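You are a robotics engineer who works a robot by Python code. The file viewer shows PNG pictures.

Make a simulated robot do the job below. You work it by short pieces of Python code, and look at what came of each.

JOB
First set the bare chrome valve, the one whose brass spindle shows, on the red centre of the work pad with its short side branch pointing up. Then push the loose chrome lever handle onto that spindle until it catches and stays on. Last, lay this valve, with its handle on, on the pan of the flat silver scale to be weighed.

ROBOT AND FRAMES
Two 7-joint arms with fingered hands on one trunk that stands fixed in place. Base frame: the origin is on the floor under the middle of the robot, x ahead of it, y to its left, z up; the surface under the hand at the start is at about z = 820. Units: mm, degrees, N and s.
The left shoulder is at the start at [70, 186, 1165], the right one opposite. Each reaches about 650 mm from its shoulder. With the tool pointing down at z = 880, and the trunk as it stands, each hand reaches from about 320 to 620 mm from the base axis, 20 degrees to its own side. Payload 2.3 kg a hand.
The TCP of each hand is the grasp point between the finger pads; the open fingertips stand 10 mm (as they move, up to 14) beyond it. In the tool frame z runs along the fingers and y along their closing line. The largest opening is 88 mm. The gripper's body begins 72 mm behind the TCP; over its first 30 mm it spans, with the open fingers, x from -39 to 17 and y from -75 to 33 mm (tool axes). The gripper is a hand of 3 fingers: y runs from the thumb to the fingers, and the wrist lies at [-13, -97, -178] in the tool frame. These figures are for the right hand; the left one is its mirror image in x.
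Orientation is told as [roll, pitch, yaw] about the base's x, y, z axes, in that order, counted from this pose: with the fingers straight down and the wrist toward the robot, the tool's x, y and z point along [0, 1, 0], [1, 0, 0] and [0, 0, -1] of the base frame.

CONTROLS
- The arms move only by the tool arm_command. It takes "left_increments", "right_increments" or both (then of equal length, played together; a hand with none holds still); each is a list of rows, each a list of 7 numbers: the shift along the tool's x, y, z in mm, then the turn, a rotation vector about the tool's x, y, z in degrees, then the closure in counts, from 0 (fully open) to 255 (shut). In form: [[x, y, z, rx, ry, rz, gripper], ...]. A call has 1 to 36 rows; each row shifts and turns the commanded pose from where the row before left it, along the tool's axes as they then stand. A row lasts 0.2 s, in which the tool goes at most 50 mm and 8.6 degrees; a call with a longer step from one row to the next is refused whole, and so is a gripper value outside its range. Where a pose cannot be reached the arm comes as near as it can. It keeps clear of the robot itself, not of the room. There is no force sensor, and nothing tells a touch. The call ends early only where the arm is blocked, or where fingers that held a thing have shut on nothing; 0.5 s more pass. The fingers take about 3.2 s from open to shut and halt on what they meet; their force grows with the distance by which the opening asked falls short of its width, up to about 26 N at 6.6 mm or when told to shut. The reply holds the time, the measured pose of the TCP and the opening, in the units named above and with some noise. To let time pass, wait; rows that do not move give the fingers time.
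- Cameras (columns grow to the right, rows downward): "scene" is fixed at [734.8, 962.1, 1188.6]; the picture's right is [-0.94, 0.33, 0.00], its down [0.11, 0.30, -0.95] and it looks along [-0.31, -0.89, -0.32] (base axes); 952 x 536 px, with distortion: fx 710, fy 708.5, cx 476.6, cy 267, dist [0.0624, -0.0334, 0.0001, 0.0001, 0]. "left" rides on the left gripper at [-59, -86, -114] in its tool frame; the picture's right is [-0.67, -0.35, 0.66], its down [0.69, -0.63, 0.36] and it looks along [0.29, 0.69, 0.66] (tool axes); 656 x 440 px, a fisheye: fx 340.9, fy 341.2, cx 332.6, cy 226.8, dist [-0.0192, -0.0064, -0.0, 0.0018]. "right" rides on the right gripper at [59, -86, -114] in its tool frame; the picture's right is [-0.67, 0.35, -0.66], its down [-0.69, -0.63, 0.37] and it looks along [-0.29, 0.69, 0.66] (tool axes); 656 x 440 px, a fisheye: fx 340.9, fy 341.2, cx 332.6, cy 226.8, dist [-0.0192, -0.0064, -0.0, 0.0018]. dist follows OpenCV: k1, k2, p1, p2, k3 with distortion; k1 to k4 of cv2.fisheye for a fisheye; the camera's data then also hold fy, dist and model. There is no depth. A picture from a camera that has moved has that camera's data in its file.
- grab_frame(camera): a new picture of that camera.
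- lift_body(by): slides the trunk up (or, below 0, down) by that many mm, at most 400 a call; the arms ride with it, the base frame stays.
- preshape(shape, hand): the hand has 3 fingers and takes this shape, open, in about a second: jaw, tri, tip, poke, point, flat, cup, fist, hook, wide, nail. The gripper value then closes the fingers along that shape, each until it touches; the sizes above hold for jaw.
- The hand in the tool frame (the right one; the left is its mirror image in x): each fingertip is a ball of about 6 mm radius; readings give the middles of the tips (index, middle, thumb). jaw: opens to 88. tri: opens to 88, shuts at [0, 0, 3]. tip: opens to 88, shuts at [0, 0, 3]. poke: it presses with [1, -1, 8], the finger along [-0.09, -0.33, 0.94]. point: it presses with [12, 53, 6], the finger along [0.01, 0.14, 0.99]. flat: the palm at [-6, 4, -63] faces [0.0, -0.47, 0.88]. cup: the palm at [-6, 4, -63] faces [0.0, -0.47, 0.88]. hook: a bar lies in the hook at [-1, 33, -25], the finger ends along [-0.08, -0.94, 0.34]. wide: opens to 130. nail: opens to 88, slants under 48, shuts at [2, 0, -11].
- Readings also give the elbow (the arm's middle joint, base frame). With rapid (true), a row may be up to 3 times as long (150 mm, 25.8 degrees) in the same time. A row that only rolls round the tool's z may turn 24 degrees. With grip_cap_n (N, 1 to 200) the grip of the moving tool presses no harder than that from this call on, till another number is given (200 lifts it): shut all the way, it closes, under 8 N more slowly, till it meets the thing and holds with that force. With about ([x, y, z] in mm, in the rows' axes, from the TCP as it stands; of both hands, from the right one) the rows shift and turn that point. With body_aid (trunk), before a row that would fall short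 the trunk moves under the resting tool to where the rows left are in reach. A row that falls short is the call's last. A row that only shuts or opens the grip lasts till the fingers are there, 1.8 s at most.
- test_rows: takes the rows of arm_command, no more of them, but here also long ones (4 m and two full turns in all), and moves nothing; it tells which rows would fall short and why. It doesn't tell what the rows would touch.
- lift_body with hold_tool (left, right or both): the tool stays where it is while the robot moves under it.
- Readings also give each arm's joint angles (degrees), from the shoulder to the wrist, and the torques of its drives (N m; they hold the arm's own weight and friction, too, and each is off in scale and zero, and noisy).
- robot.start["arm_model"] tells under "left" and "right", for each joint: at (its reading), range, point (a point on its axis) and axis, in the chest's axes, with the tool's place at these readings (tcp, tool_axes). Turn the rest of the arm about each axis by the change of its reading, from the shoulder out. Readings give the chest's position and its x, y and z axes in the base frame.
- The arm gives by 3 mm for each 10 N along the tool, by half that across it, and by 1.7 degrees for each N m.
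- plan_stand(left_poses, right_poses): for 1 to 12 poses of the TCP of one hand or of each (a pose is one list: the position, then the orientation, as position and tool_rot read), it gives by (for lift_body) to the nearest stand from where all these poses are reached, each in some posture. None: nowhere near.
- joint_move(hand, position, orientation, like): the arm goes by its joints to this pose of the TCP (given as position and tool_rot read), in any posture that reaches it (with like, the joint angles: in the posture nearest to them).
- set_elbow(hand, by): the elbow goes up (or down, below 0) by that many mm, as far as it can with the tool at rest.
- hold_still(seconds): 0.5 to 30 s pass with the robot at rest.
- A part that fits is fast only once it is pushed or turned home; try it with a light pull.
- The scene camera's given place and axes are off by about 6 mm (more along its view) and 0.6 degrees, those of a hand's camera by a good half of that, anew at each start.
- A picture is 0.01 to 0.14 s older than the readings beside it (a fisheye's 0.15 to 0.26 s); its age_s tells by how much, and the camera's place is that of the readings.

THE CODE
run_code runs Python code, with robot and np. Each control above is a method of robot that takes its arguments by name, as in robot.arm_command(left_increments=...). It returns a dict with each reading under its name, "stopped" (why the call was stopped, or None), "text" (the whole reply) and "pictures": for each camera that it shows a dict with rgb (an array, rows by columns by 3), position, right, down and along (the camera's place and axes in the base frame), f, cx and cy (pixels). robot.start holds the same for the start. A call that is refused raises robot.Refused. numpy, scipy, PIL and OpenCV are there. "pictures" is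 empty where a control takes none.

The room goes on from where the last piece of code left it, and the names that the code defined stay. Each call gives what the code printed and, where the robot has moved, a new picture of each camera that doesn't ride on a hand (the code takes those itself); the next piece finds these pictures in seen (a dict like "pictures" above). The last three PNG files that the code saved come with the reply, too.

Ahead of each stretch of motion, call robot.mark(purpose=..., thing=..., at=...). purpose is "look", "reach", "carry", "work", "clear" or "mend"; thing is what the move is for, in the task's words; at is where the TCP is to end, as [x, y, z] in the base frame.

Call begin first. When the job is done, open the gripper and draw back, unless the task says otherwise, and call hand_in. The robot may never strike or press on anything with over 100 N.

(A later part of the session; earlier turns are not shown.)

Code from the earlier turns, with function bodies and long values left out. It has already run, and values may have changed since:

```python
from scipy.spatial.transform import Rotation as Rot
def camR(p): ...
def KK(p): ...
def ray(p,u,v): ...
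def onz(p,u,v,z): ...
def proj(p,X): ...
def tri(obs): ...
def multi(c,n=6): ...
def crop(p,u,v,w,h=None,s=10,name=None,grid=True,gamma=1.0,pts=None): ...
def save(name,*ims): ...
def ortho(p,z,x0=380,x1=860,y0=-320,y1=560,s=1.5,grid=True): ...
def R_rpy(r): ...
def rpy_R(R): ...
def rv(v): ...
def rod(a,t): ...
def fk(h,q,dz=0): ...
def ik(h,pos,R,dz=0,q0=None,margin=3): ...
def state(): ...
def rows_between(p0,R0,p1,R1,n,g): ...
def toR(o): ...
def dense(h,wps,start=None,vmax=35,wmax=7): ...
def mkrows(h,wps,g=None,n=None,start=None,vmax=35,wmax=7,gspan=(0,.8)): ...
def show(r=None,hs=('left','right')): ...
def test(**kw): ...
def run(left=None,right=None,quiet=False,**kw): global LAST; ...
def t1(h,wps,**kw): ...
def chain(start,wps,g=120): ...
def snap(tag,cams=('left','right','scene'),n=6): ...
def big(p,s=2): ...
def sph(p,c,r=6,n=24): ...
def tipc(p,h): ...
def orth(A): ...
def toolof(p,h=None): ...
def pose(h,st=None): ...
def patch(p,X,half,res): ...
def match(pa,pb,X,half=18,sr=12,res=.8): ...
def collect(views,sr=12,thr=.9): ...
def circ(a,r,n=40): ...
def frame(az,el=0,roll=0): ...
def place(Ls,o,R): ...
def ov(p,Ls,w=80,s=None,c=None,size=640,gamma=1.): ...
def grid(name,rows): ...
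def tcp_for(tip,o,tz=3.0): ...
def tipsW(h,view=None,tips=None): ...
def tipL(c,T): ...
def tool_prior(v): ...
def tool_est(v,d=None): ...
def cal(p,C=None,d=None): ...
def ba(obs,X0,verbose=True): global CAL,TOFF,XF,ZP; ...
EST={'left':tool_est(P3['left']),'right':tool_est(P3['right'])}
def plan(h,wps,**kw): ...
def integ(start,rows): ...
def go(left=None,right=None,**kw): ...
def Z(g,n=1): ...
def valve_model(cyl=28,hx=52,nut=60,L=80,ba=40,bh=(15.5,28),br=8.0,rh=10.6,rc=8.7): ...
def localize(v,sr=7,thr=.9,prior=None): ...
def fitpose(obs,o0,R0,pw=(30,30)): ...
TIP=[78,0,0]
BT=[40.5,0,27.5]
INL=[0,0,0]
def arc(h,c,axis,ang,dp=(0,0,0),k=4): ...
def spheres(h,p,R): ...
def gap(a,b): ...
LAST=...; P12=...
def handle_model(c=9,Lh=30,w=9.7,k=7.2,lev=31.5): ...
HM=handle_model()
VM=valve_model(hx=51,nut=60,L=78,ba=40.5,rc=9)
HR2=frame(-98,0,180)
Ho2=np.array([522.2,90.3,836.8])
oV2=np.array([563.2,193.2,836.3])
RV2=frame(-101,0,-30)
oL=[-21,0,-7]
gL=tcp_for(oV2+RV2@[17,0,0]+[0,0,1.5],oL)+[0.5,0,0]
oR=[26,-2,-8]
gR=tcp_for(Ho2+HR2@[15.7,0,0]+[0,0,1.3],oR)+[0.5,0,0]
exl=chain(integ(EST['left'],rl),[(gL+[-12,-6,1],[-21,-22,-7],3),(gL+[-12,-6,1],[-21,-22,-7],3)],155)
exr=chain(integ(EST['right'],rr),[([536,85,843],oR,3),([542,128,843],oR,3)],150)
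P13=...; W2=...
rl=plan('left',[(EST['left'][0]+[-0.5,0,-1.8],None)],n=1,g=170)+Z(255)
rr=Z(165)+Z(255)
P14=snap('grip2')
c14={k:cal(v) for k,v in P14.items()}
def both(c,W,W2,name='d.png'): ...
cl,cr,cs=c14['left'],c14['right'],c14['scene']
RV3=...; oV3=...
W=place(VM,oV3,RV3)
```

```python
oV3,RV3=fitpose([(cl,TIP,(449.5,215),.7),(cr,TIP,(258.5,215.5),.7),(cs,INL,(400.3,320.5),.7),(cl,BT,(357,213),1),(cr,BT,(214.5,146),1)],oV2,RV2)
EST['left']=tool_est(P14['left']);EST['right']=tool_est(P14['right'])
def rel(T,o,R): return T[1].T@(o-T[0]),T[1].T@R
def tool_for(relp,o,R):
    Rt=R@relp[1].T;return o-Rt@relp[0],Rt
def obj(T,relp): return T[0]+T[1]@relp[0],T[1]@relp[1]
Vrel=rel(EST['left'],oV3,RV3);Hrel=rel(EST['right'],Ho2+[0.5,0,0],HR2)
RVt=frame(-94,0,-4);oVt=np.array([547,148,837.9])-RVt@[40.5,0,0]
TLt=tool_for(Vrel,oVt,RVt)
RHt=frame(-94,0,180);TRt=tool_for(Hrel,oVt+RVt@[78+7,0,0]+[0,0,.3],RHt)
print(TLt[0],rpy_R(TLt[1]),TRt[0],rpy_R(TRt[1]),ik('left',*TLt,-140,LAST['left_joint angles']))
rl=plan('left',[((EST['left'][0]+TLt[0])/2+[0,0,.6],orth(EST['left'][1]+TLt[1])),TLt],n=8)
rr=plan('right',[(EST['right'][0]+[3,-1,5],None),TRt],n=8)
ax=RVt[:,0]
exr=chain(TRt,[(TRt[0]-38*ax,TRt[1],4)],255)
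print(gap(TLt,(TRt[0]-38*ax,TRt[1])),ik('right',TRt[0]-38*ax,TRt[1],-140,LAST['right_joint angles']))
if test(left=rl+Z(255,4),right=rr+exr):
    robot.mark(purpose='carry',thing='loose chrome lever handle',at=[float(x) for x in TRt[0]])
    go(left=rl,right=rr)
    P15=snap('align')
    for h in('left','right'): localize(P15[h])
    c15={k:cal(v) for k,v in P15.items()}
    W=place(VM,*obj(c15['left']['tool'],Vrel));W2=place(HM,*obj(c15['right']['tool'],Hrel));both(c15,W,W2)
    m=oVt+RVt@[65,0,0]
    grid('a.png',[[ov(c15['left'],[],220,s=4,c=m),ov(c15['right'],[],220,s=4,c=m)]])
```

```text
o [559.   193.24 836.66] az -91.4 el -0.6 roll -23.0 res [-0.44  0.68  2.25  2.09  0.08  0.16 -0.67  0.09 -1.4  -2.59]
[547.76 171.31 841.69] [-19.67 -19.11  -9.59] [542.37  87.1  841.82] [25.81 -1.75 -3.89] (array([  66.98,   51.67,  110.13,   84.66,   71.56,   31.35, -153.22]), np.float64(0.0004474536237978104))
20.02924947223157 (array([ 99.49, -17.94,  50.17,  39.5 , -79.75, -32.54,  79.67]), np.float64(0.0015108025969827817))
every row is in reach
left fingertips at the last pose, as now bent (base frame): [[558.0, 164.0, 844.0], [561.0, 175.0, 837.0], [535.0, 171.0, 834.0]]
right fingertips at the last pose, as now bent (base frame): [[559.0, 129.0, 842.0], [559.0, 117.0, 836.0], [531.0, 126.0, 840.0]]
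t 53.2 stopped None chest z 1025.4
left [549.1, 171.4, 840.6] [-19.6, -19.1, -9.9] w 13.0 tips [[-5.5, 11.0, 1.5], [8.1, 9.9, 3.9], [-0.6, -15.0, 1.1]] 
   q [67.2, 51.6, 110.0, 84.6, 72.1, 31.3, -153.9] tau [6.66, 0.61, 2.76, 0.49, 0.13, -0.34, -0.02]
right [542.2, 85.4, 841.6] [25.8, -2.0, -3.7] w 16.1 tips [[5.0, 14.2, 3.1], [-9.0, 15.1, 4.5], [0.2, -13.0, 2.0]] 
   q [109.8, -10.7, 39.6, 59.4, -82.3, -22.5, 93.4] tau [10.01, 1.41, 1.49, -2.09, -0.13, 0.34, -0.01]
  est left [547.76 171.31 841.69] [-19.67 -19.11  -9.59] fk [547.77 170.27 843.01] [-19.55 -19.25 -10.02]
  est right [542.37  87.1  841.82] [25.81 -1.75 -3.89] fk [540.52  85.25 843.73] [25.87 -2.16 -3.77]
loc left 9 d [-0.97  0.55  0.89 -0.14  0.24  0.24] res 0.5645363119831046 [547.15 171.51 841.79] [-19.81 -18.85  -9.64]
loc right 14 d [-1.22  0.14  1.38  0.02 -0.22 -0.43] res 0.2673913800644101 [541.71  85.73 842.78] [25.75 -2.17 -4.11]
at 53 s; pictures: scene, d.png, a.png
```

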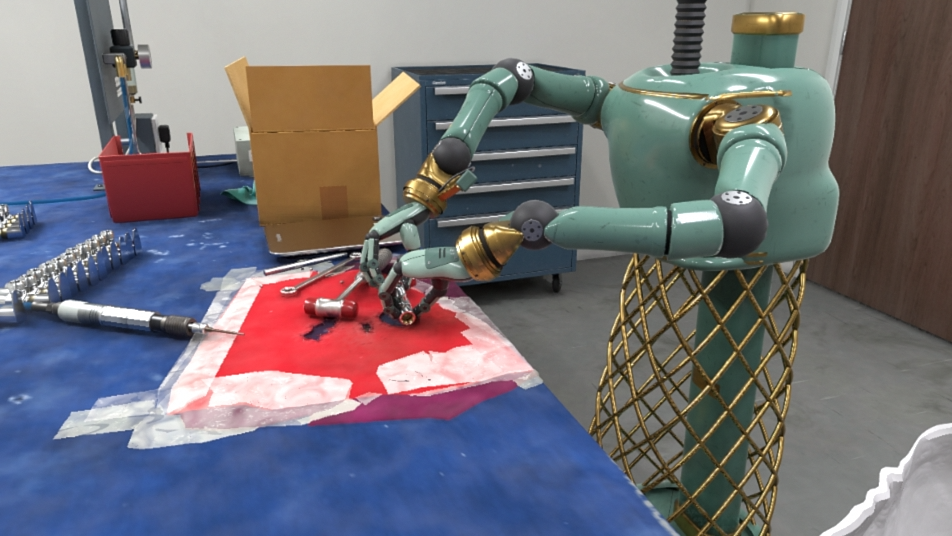

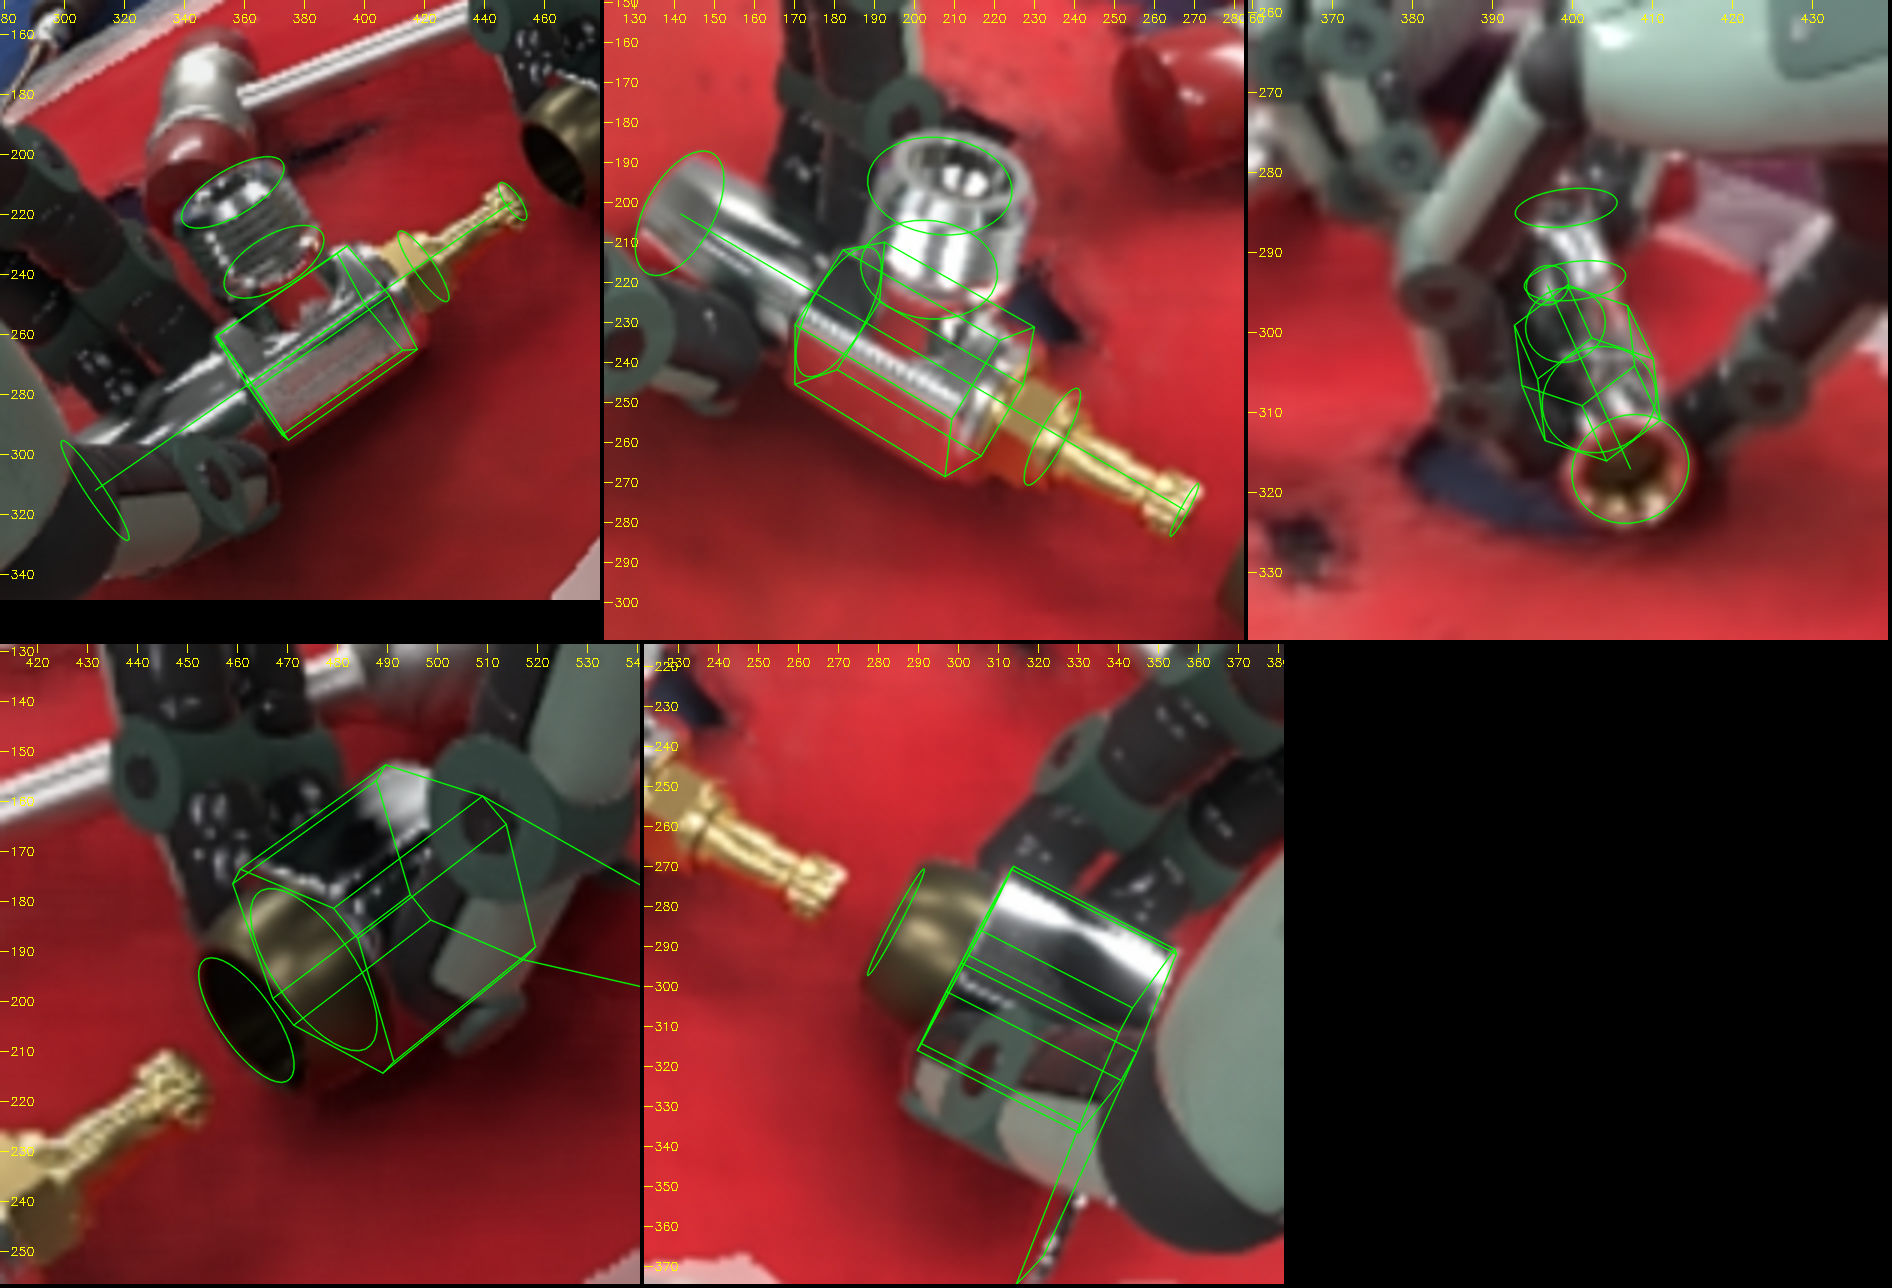

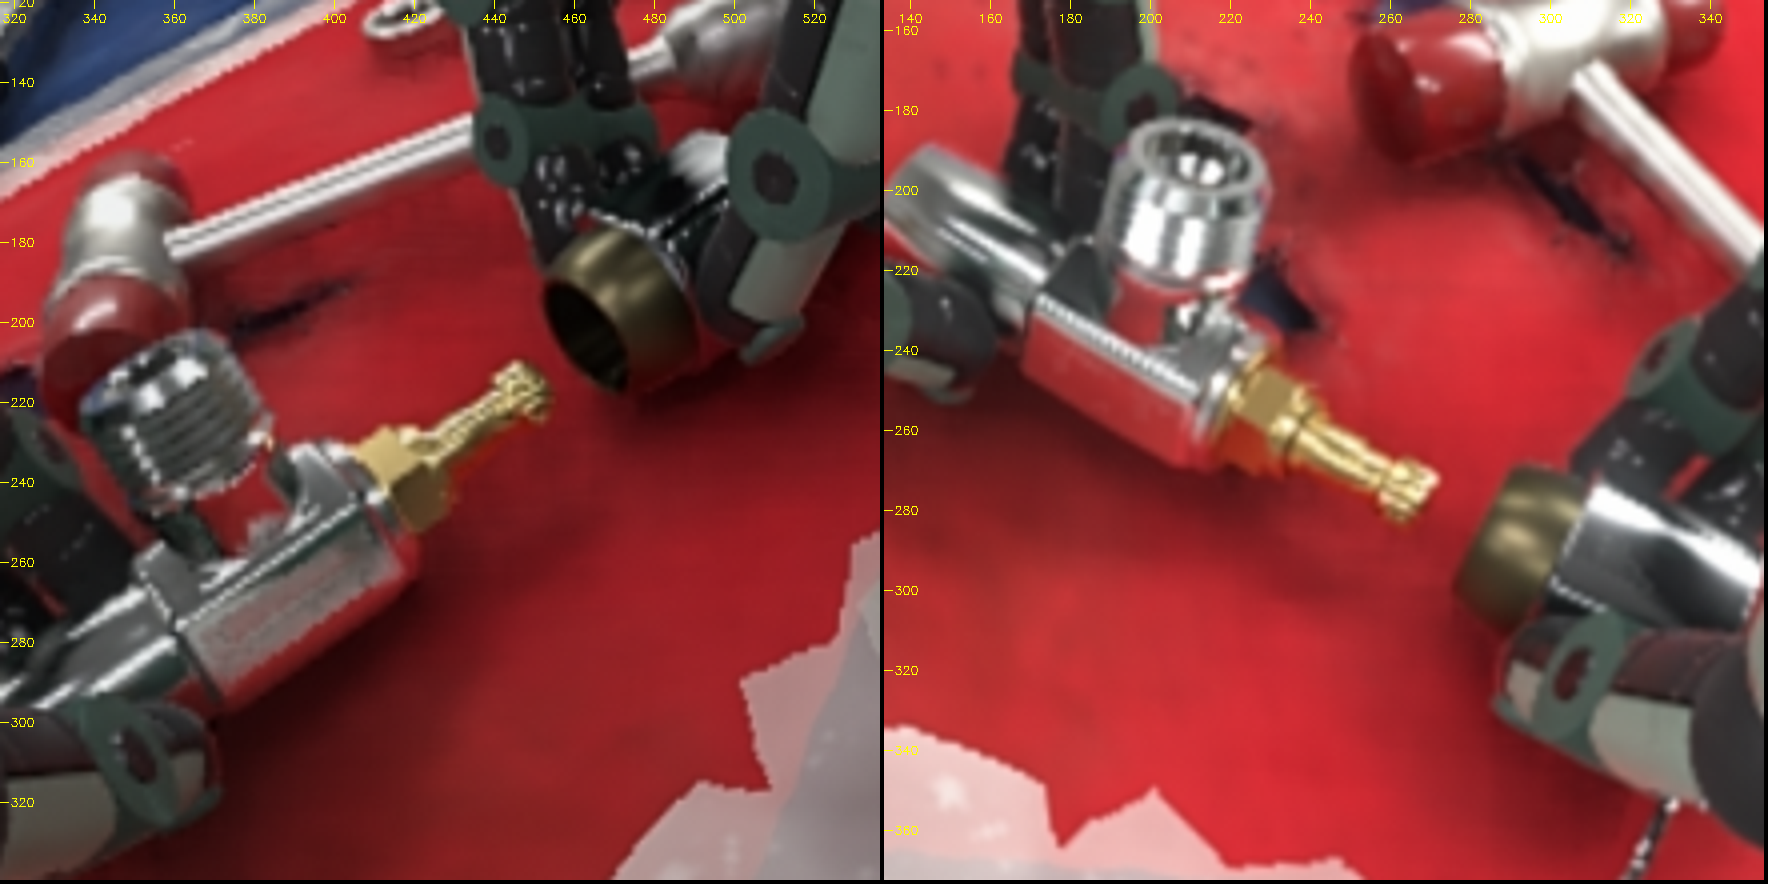

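```python
cl,cr,cs=c15['left'],c15['right'],c15['scene']
t,e=tri([(cl,449.5,216),(cr,267.3,277)]);m,e2=tri([(cl,462.3,203.7),(cr,283.7,284.7)]);print(t,e,m,e2)
oV4,RV4=fitpose([(cl,TIP,(449.5,216),.5),(cr,TIP,(267.3,277),.5),(cs,INL,(407.2,317.5),.5),(cl,BT,(357,213),1),(cr,BT,(211.5,191.5),1),(cl,[61,0,0],(422,236),1),(cr,[61,0,0],(237.5,260.3),1)],oVt,RVt)
F=frame(-93.5);print('mouth rel tip',F.T@(m-t))
oH4,RH4=obj(cr['tool'],Hrel);print(Rot.from_matrix(RH4).as_euler('xyz',degrees=True))
axl=[oV4+np.outer(np.linspace(0,125,20),RV4[:,0])]
grid('a.png',[[ov(cl,axl,110,s=8,c=t),ov(cr,axl,110,s=8,c=t)]])
```

```text
[543.62 110.82 837.87] [0.07990256188995862, 0.07990256188992186] [542.5  102.35 839.54] [0.01987097401007514, 0.019870974010031402]
o [549.33 188.44 837.38] az -94.0 el 0.1 roll -12.0 res [-0.05  0.12  1.03  0.58 -0.08 -0.04 -2.45 -1.05 -0.13  1.93 -0.45  0.48 -0.79 -0.13]
mouth rel tip [ 8.53 -0.6   1.67]
[-179.58   -0.06  -94.22]
at 53 s; pictures: a.png
```

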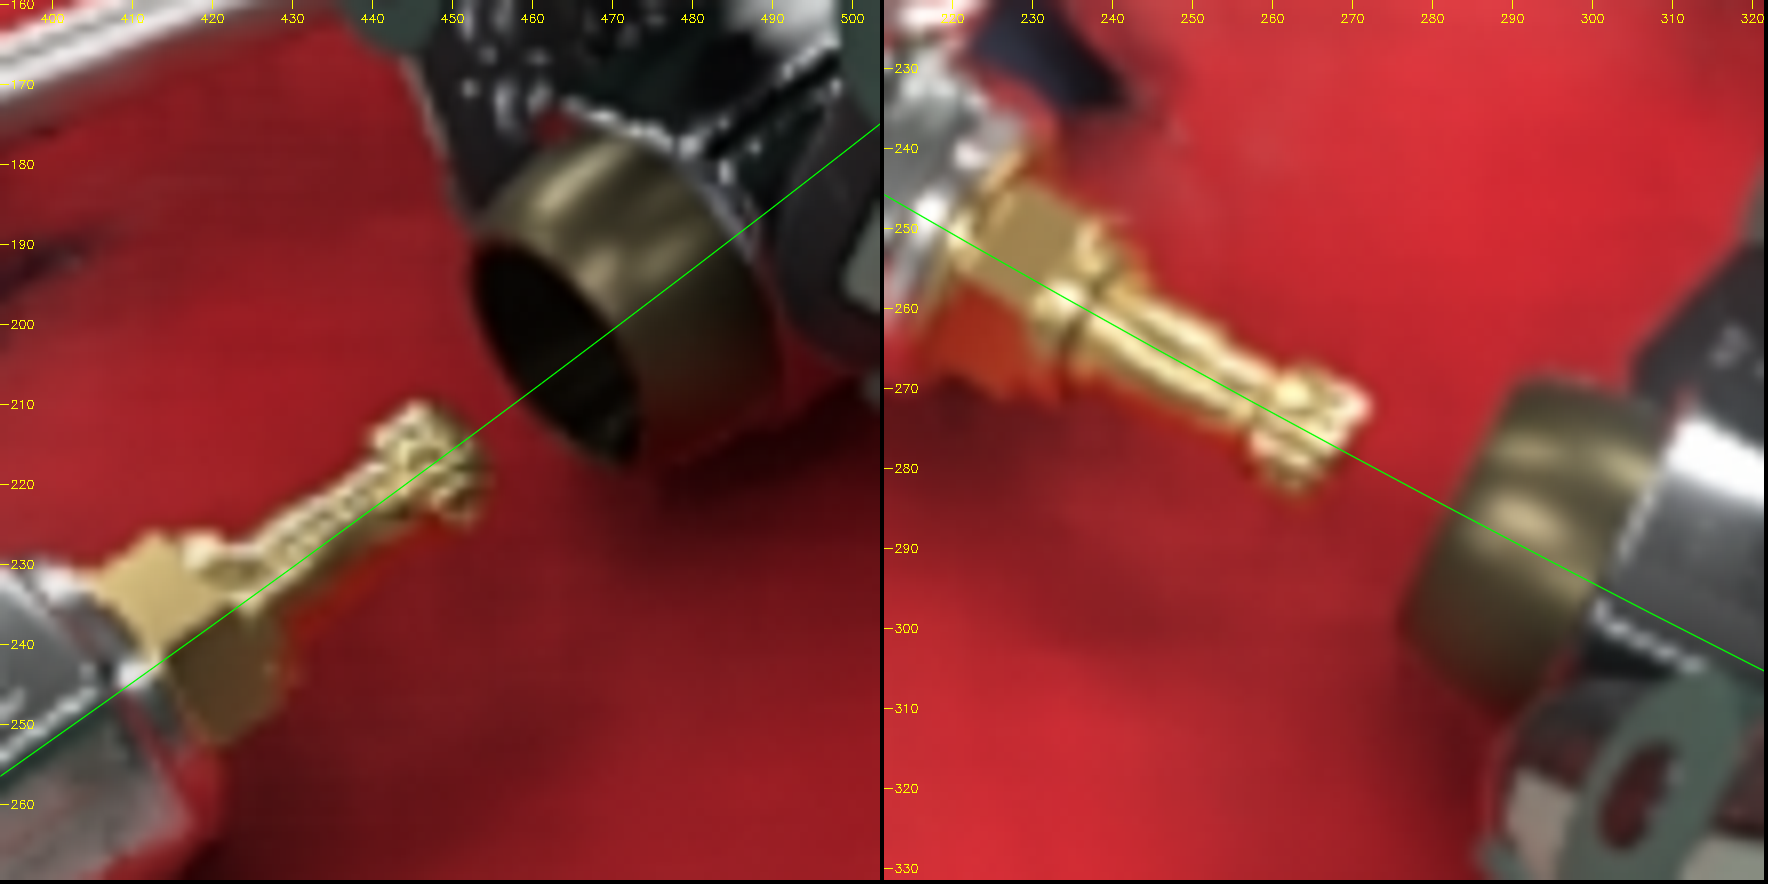

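```python
ax=frame(-94)[:,0]
EST['right']=tool_est(P15['right']);EST['left']=tool_est(P15['left'])
Vrel=rel(EST['left'],oV4,RV4);Hrel=rel(EST['right'],m,RH4)
p0=EST['right'][0]+[0.4,0,-1.6]   # mouth at a=86.5
def pr_at(a): return p0-(86.5-a)*ax
robot.mark(purpose='work',thing='push the lever handle onto the spindle',at=[float(x) for x in pr_at(58)])
go(right=plan('right',[(pr_at(81),None),(pr_at(66),None)],n=8))
def look(tag,w=200,s=4):
    P=snap(tag)
    for h in('left','right'): localize(P[h])
    c={k:cal(v) for k,v in P.items()}
    oV_,RV_=obj(c['left']['tool'],Vrel);oH_,RH_=obj(c['right']['tool'],Hrel)
    print('mouth in valve frame (if no slip)',RV_.T@(oH_-oV_))
    W=place(VM,oV_,RV_)+place(HM,oH_,RH_);mm=oV_+RV_@[52,0,0]
    grid('a.png',[[ov(c['left'],[],w,s=s,c=mm),ov(c['right'],[],w,s=s,c=mm)]])
    grid('d.png',[[ov(c['left'],W,w,s=s,c=mm),ov(c['right'],W,w,s=s,c=mm)]])
    return P,c
show();P16,c16=look('in1')
```

```text
t 55.1 stopped None chest z 1025.0
right [543.6, 106.4, 839.8] [25.8, -1.9, -3.8] w 16.1 tips [[5.0, 14.2, 3.1], [-9.0, 15.1, 4.5], [0.2, -13.0, 2.0]] 
   q [105.6, -14.6, 42.3, 50.8, -78.8, -26.1, 87.5] tau [9.86, 0.22, 1.02, -1.51, -0.14, 0.37, 0.07]
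  est right [543.54 106.18 841.18] [25.75 -2.17 -4.11] fk [542.73 105.99 840.84] [25.81 -2.14 -3.76]
t 55.1 stopped None chest z 1025.0
left [548.9, 171.2, 840.6] [-19.7, -18.9, -9.9] w 13.0 tips [[-5.5, 11.0, 1.5], [8.1, 9.9, 3.9], [0.1, -15.0, 1.7]] 
   q [67.2, 51.5, 110.0, 84.4, 72.4, 31.3, -154.2] tau [6.38, 1.4, 2.63, 0.72, -0.05, -0.28, 0.02]
right [543.6, 106.4, 839.8] [25.8, -1.9, -3.8] w 16.1 tips [[5.0, 14.2, 3.1], [-9.0, 15.1, 4.5], [0.2, -13.0, 2.0]] 
   q [105.6, -14.6, 42.3, 50.8, -78.8, -26.1, 87.5] tau [9.86, 0.22, 1.02, -1.51, -0.14, 0.37, 0.07]
loc left 9 d [-0.77  0.39  0.82 -0.02  0.08  0.12] res 0.4647522206641384 [547.15 171.11 841.75] [-19.73 -18.85  -9.81]
loc right 13 d [-0.14 -2.06  0.21  0.   -0.03  0.01] res 0.31600367675093816 [543.67 104.93 839.78] [25.78 -1.92 -3.74]
mouth in valve frame (if no slip) [66.67 -0.05 -0.9 ]
at 55 s; pictures: scene, a.png, d.png
```

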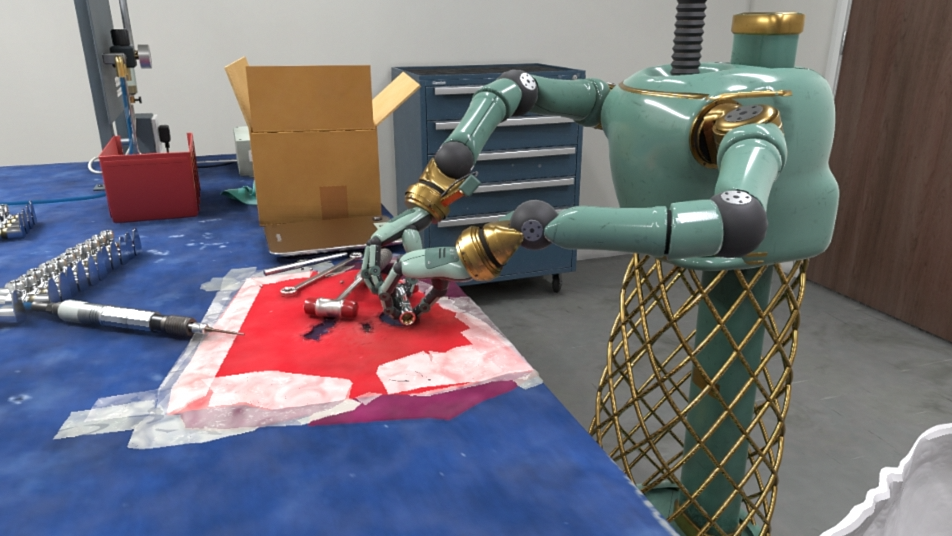

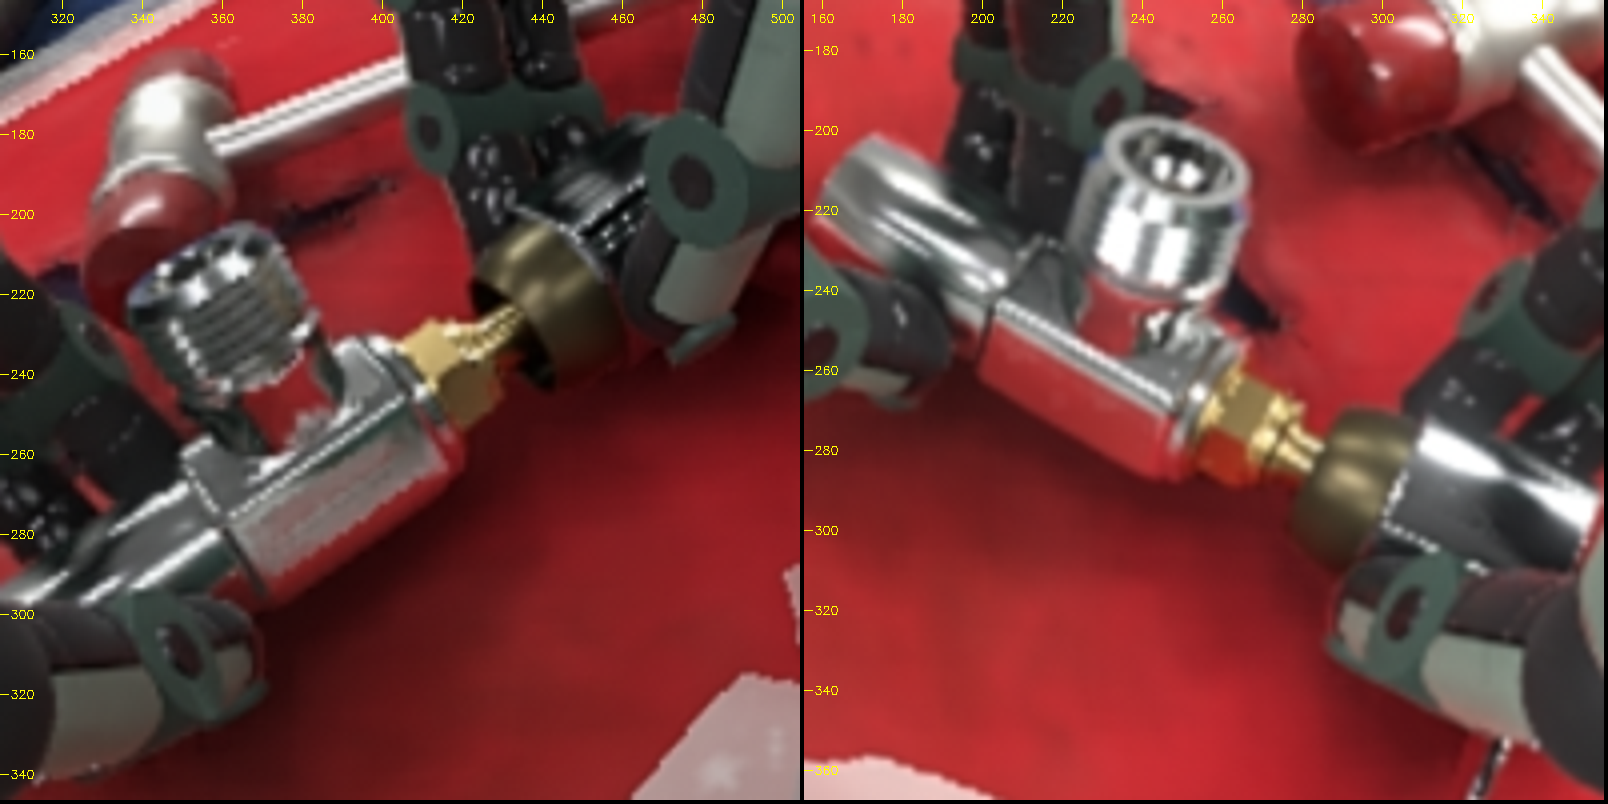

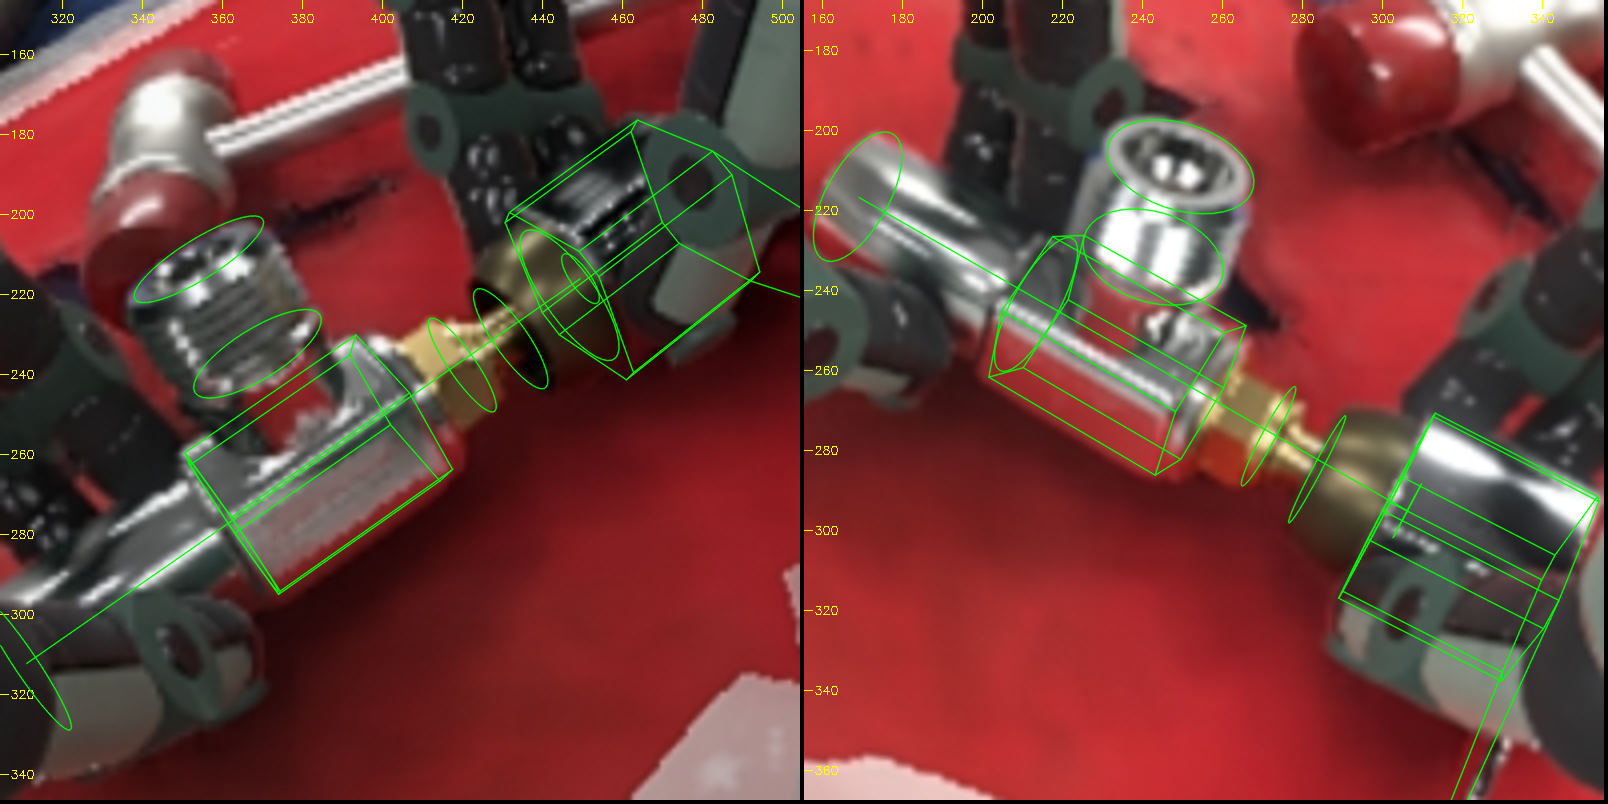

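```python
p0=p0+[0,0,.7]
go(right=plan('right',[(pr_at(55),None)],n=6))
show();P17,c17=look('in2')
```

```text
t 56.6 stopped None chest z 1025.0
right [544.4, 115.9, 841.2] [25.6, -1.9, -3.9] w 16.0 tips [[5.2, 12.8, 3.1], [-9.0, 15.1, 4.5], [0.2, -13.0, 2.0]] 
   q [103.4, -16.8, 43.8, 45.6, -76.9, -28.3, 84.0] tau [10.79, -1.4, 2.84, -1.32, 0.1, 1.83, 0.16]
  est right [544.31 117.16 841.88] [25.75 -2.17 -4.11] fk [544.31 115.8  841.47] [25.8  -2.15 -3.96]
t 56.6 stopped None chest z 1025.0
left [548.9, 171.9, 840.6] [-19.7, -19.0, -9.8] w 13.0 tips [[-4.0, 9.8, 2.0], [6.4, 9.2, 3.3], [0.1, -15.0, 1.7]] 
   q [67.3, 51.7, 110.0, 84.4, 72.2, 31.4, -154.0] tau [5.98, -0.72, 2.39, 2.13, 0.52, -0.58, 0.06]
right [544.4, 115.9, 841.2] [25.6, -1.9, -3.9] w 16.0 tips [[5.2, 12.8, 3.1], [-9.0, 15.1, 4.5], [0.2, -13.0, 2.0]] 
   q [103.4, -16.8, 43.8, 45.6, -76.9, -28.3, 84.0] tau [10.79, -1.4, 2.84, -1.32, 0.1, 1.83, 0.16]
loc left 9 d [-0.7   0.43  0.6   0.03  0.06  0.11] res 0.3654580281460653 [547.79 172.38 841.53] [-19.65 -18.89  -9.7 ]
loc right 13 d [-0.29 -0.72  0.33 -0.01  0.    0.05] res 0.27731492824833026 [545.04 115.38 841.09] [25.54 -1.87 -3.86]
mouth in valve frame (if no slip) [57.49 -0.35  0.59]
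at 57 s; pictures: scene, a.png, d.png
```

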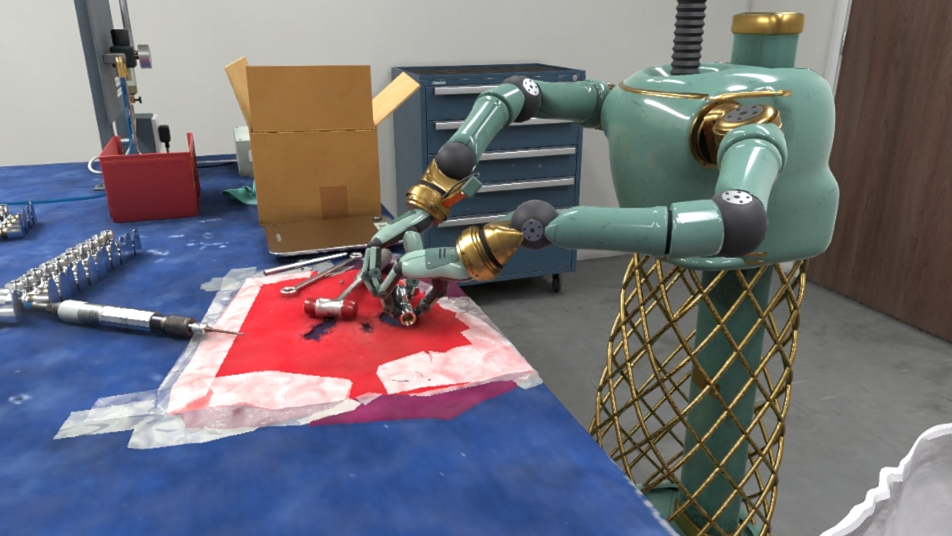

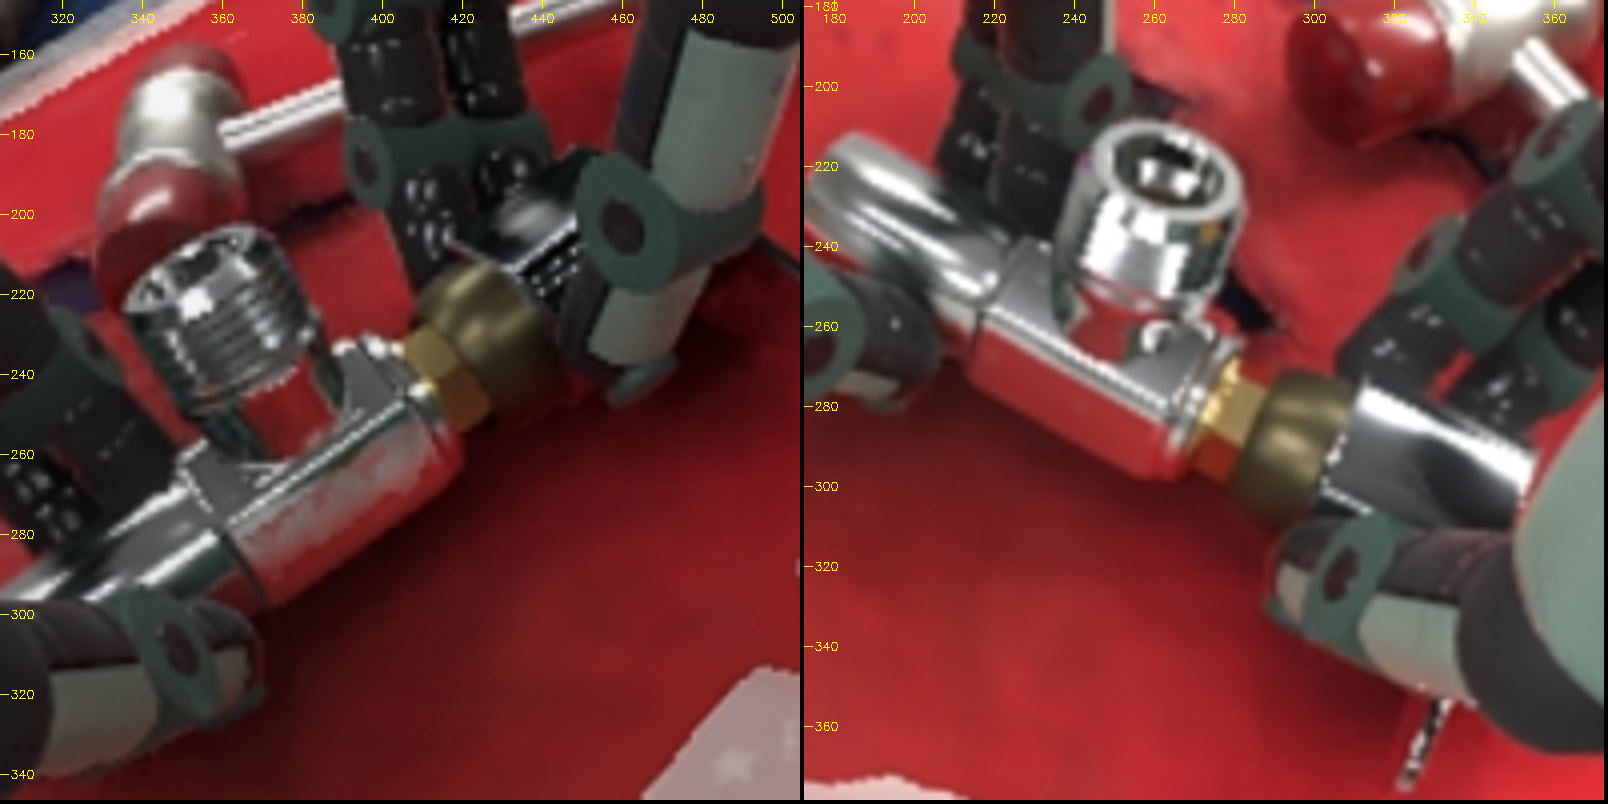

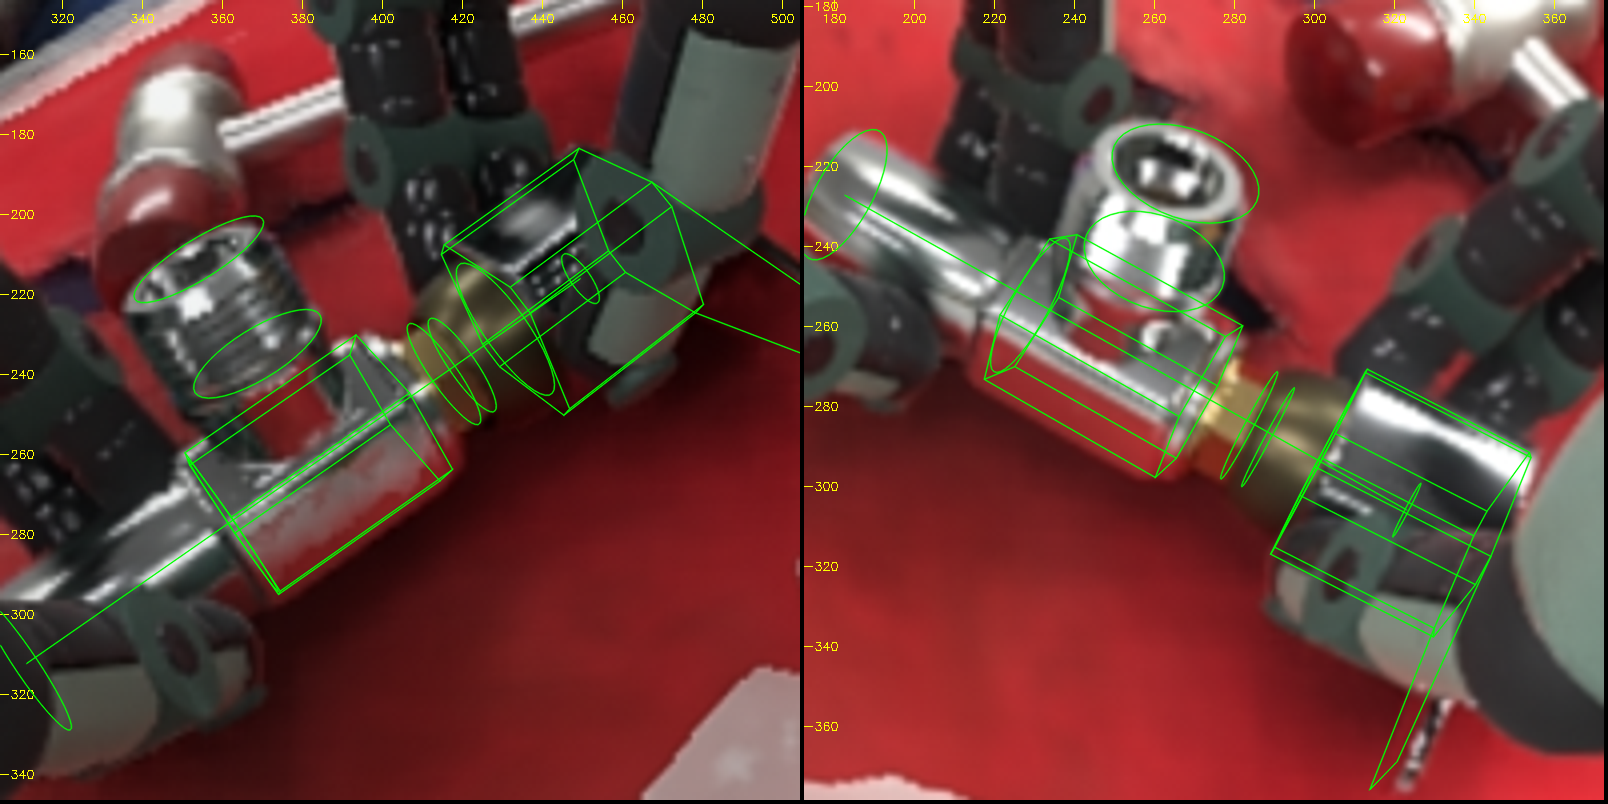

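```python
def jac(h,q):
    q=np.array(q,float);p=fk(h,q)[0];return np.array([(fk(h,q+np.eye(7)[i]*.01)[0]-p)/np.radians(.01)/1000 for i in range(7)])
def force(h,st,ref):
    J=jac(h,st[h+'_joint angles']);dt=np.array(st[h+'_joint torques'])-np.array(ref[h+'_joint torques']);w=1/np.array([.5,.6,.3,.3,.1,.1,.04])
    F=np.linalg.lstsq(J*w[:,None],dt*w,rcond=None)[0];return F
REF=P16['left']['st']
for h in('left','right'): print(h,force(h,LAST,REF),force(h,LAST,P15['left']['st']))
```

```text
left [ 0.   -4.53 -0.51] [-0.28 -3.99 -0.5 ]
right [0.87 6.72 1.39] [ 2.57  8.45 -0.98]
at 57 s; pictures: none, as the robot has not moved
```

```python
go(right=plan('right',[(pr_at(49.5),None)],n=4))
show()
for h in('left','right'): print(h,force(h,LAST,REF),force(h,LAST,P15['left']['st']))
P18,c18=look('in3')
```

```text
t 57.5 stopped None chest z 1025.0
right [546.5, 119.7, 840.7] [25.4, -1.8, -4.0] w 15.9 tips [[5.2, 12.8, 3.1], [-7.8, 14.0, 3.3], [-0.2, -13.6, 2.3]] 
   q [102.3, -17.9, 44.6, 42.9, -76.0, -29.6, 82.0] tau [11.19, -2.29, 4.73, -1.47, 0.43, 3.18, 0.28]
  est right [544.7  122.64 841.88] [25.75 -2.17 -4.11] fk [544.88 119.79 841.73] [25.58 -2.12 -4.02]
t 57.5 stopped None chest z 1025.0
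left [549.0, 173.4, 841.7] [-19.6, -19.0, -9.7] w 13.1 tips [[-4.0, 9.8, 2.0], [6.4, 9.2, 3.3], [1.1, -14.9, 1.9]] 
   q [67.3, 51.9, 110.1, 84.4, 72.3, 31.4, -154.2] tau [5.66, -3.47, 2.14, 3.78, 0.92, -0.78, 0.19]
right [546.5, 119.7, 840.7] [25.4, -1.8, -4.0] w 15.9 tips [[5.2, 12.8, 3.1], [-7.8, 14.0, 3.3], [-0.2, -13.6, 2.3]] 
   q [102.3, -17.9, 44.6, 42.9, -76.0, -29.6, 82.0] tau [11.19, -2.29, 4.73, -1.47, 0.43, 3.18, 0.28]
left [ 0.48 -9.5  -1.43] [ 0.19 -8.96 -1.42]
right [ 2.55 13.35  2.45] [ 4.23 15.07  0.12]
loc left 9 d [-0.6  -0.28  0.14  0.1   0.16  0.09] res 0.35934308664567993 [547.82 173.86 841.81] [-19.56 -18.79  -9.58]
loc right 13 d [-1.37 -0.83  0.39  0.04 -0.1   0.03] res 0.4639531588900497 [545.33 119.   840.74] [25.41 -1.91 -3.95]
mouth in valve frame (if no slip) [55.35 -0.19  0.01]
at 58 s; pictures: scene, a.png, d.png
```

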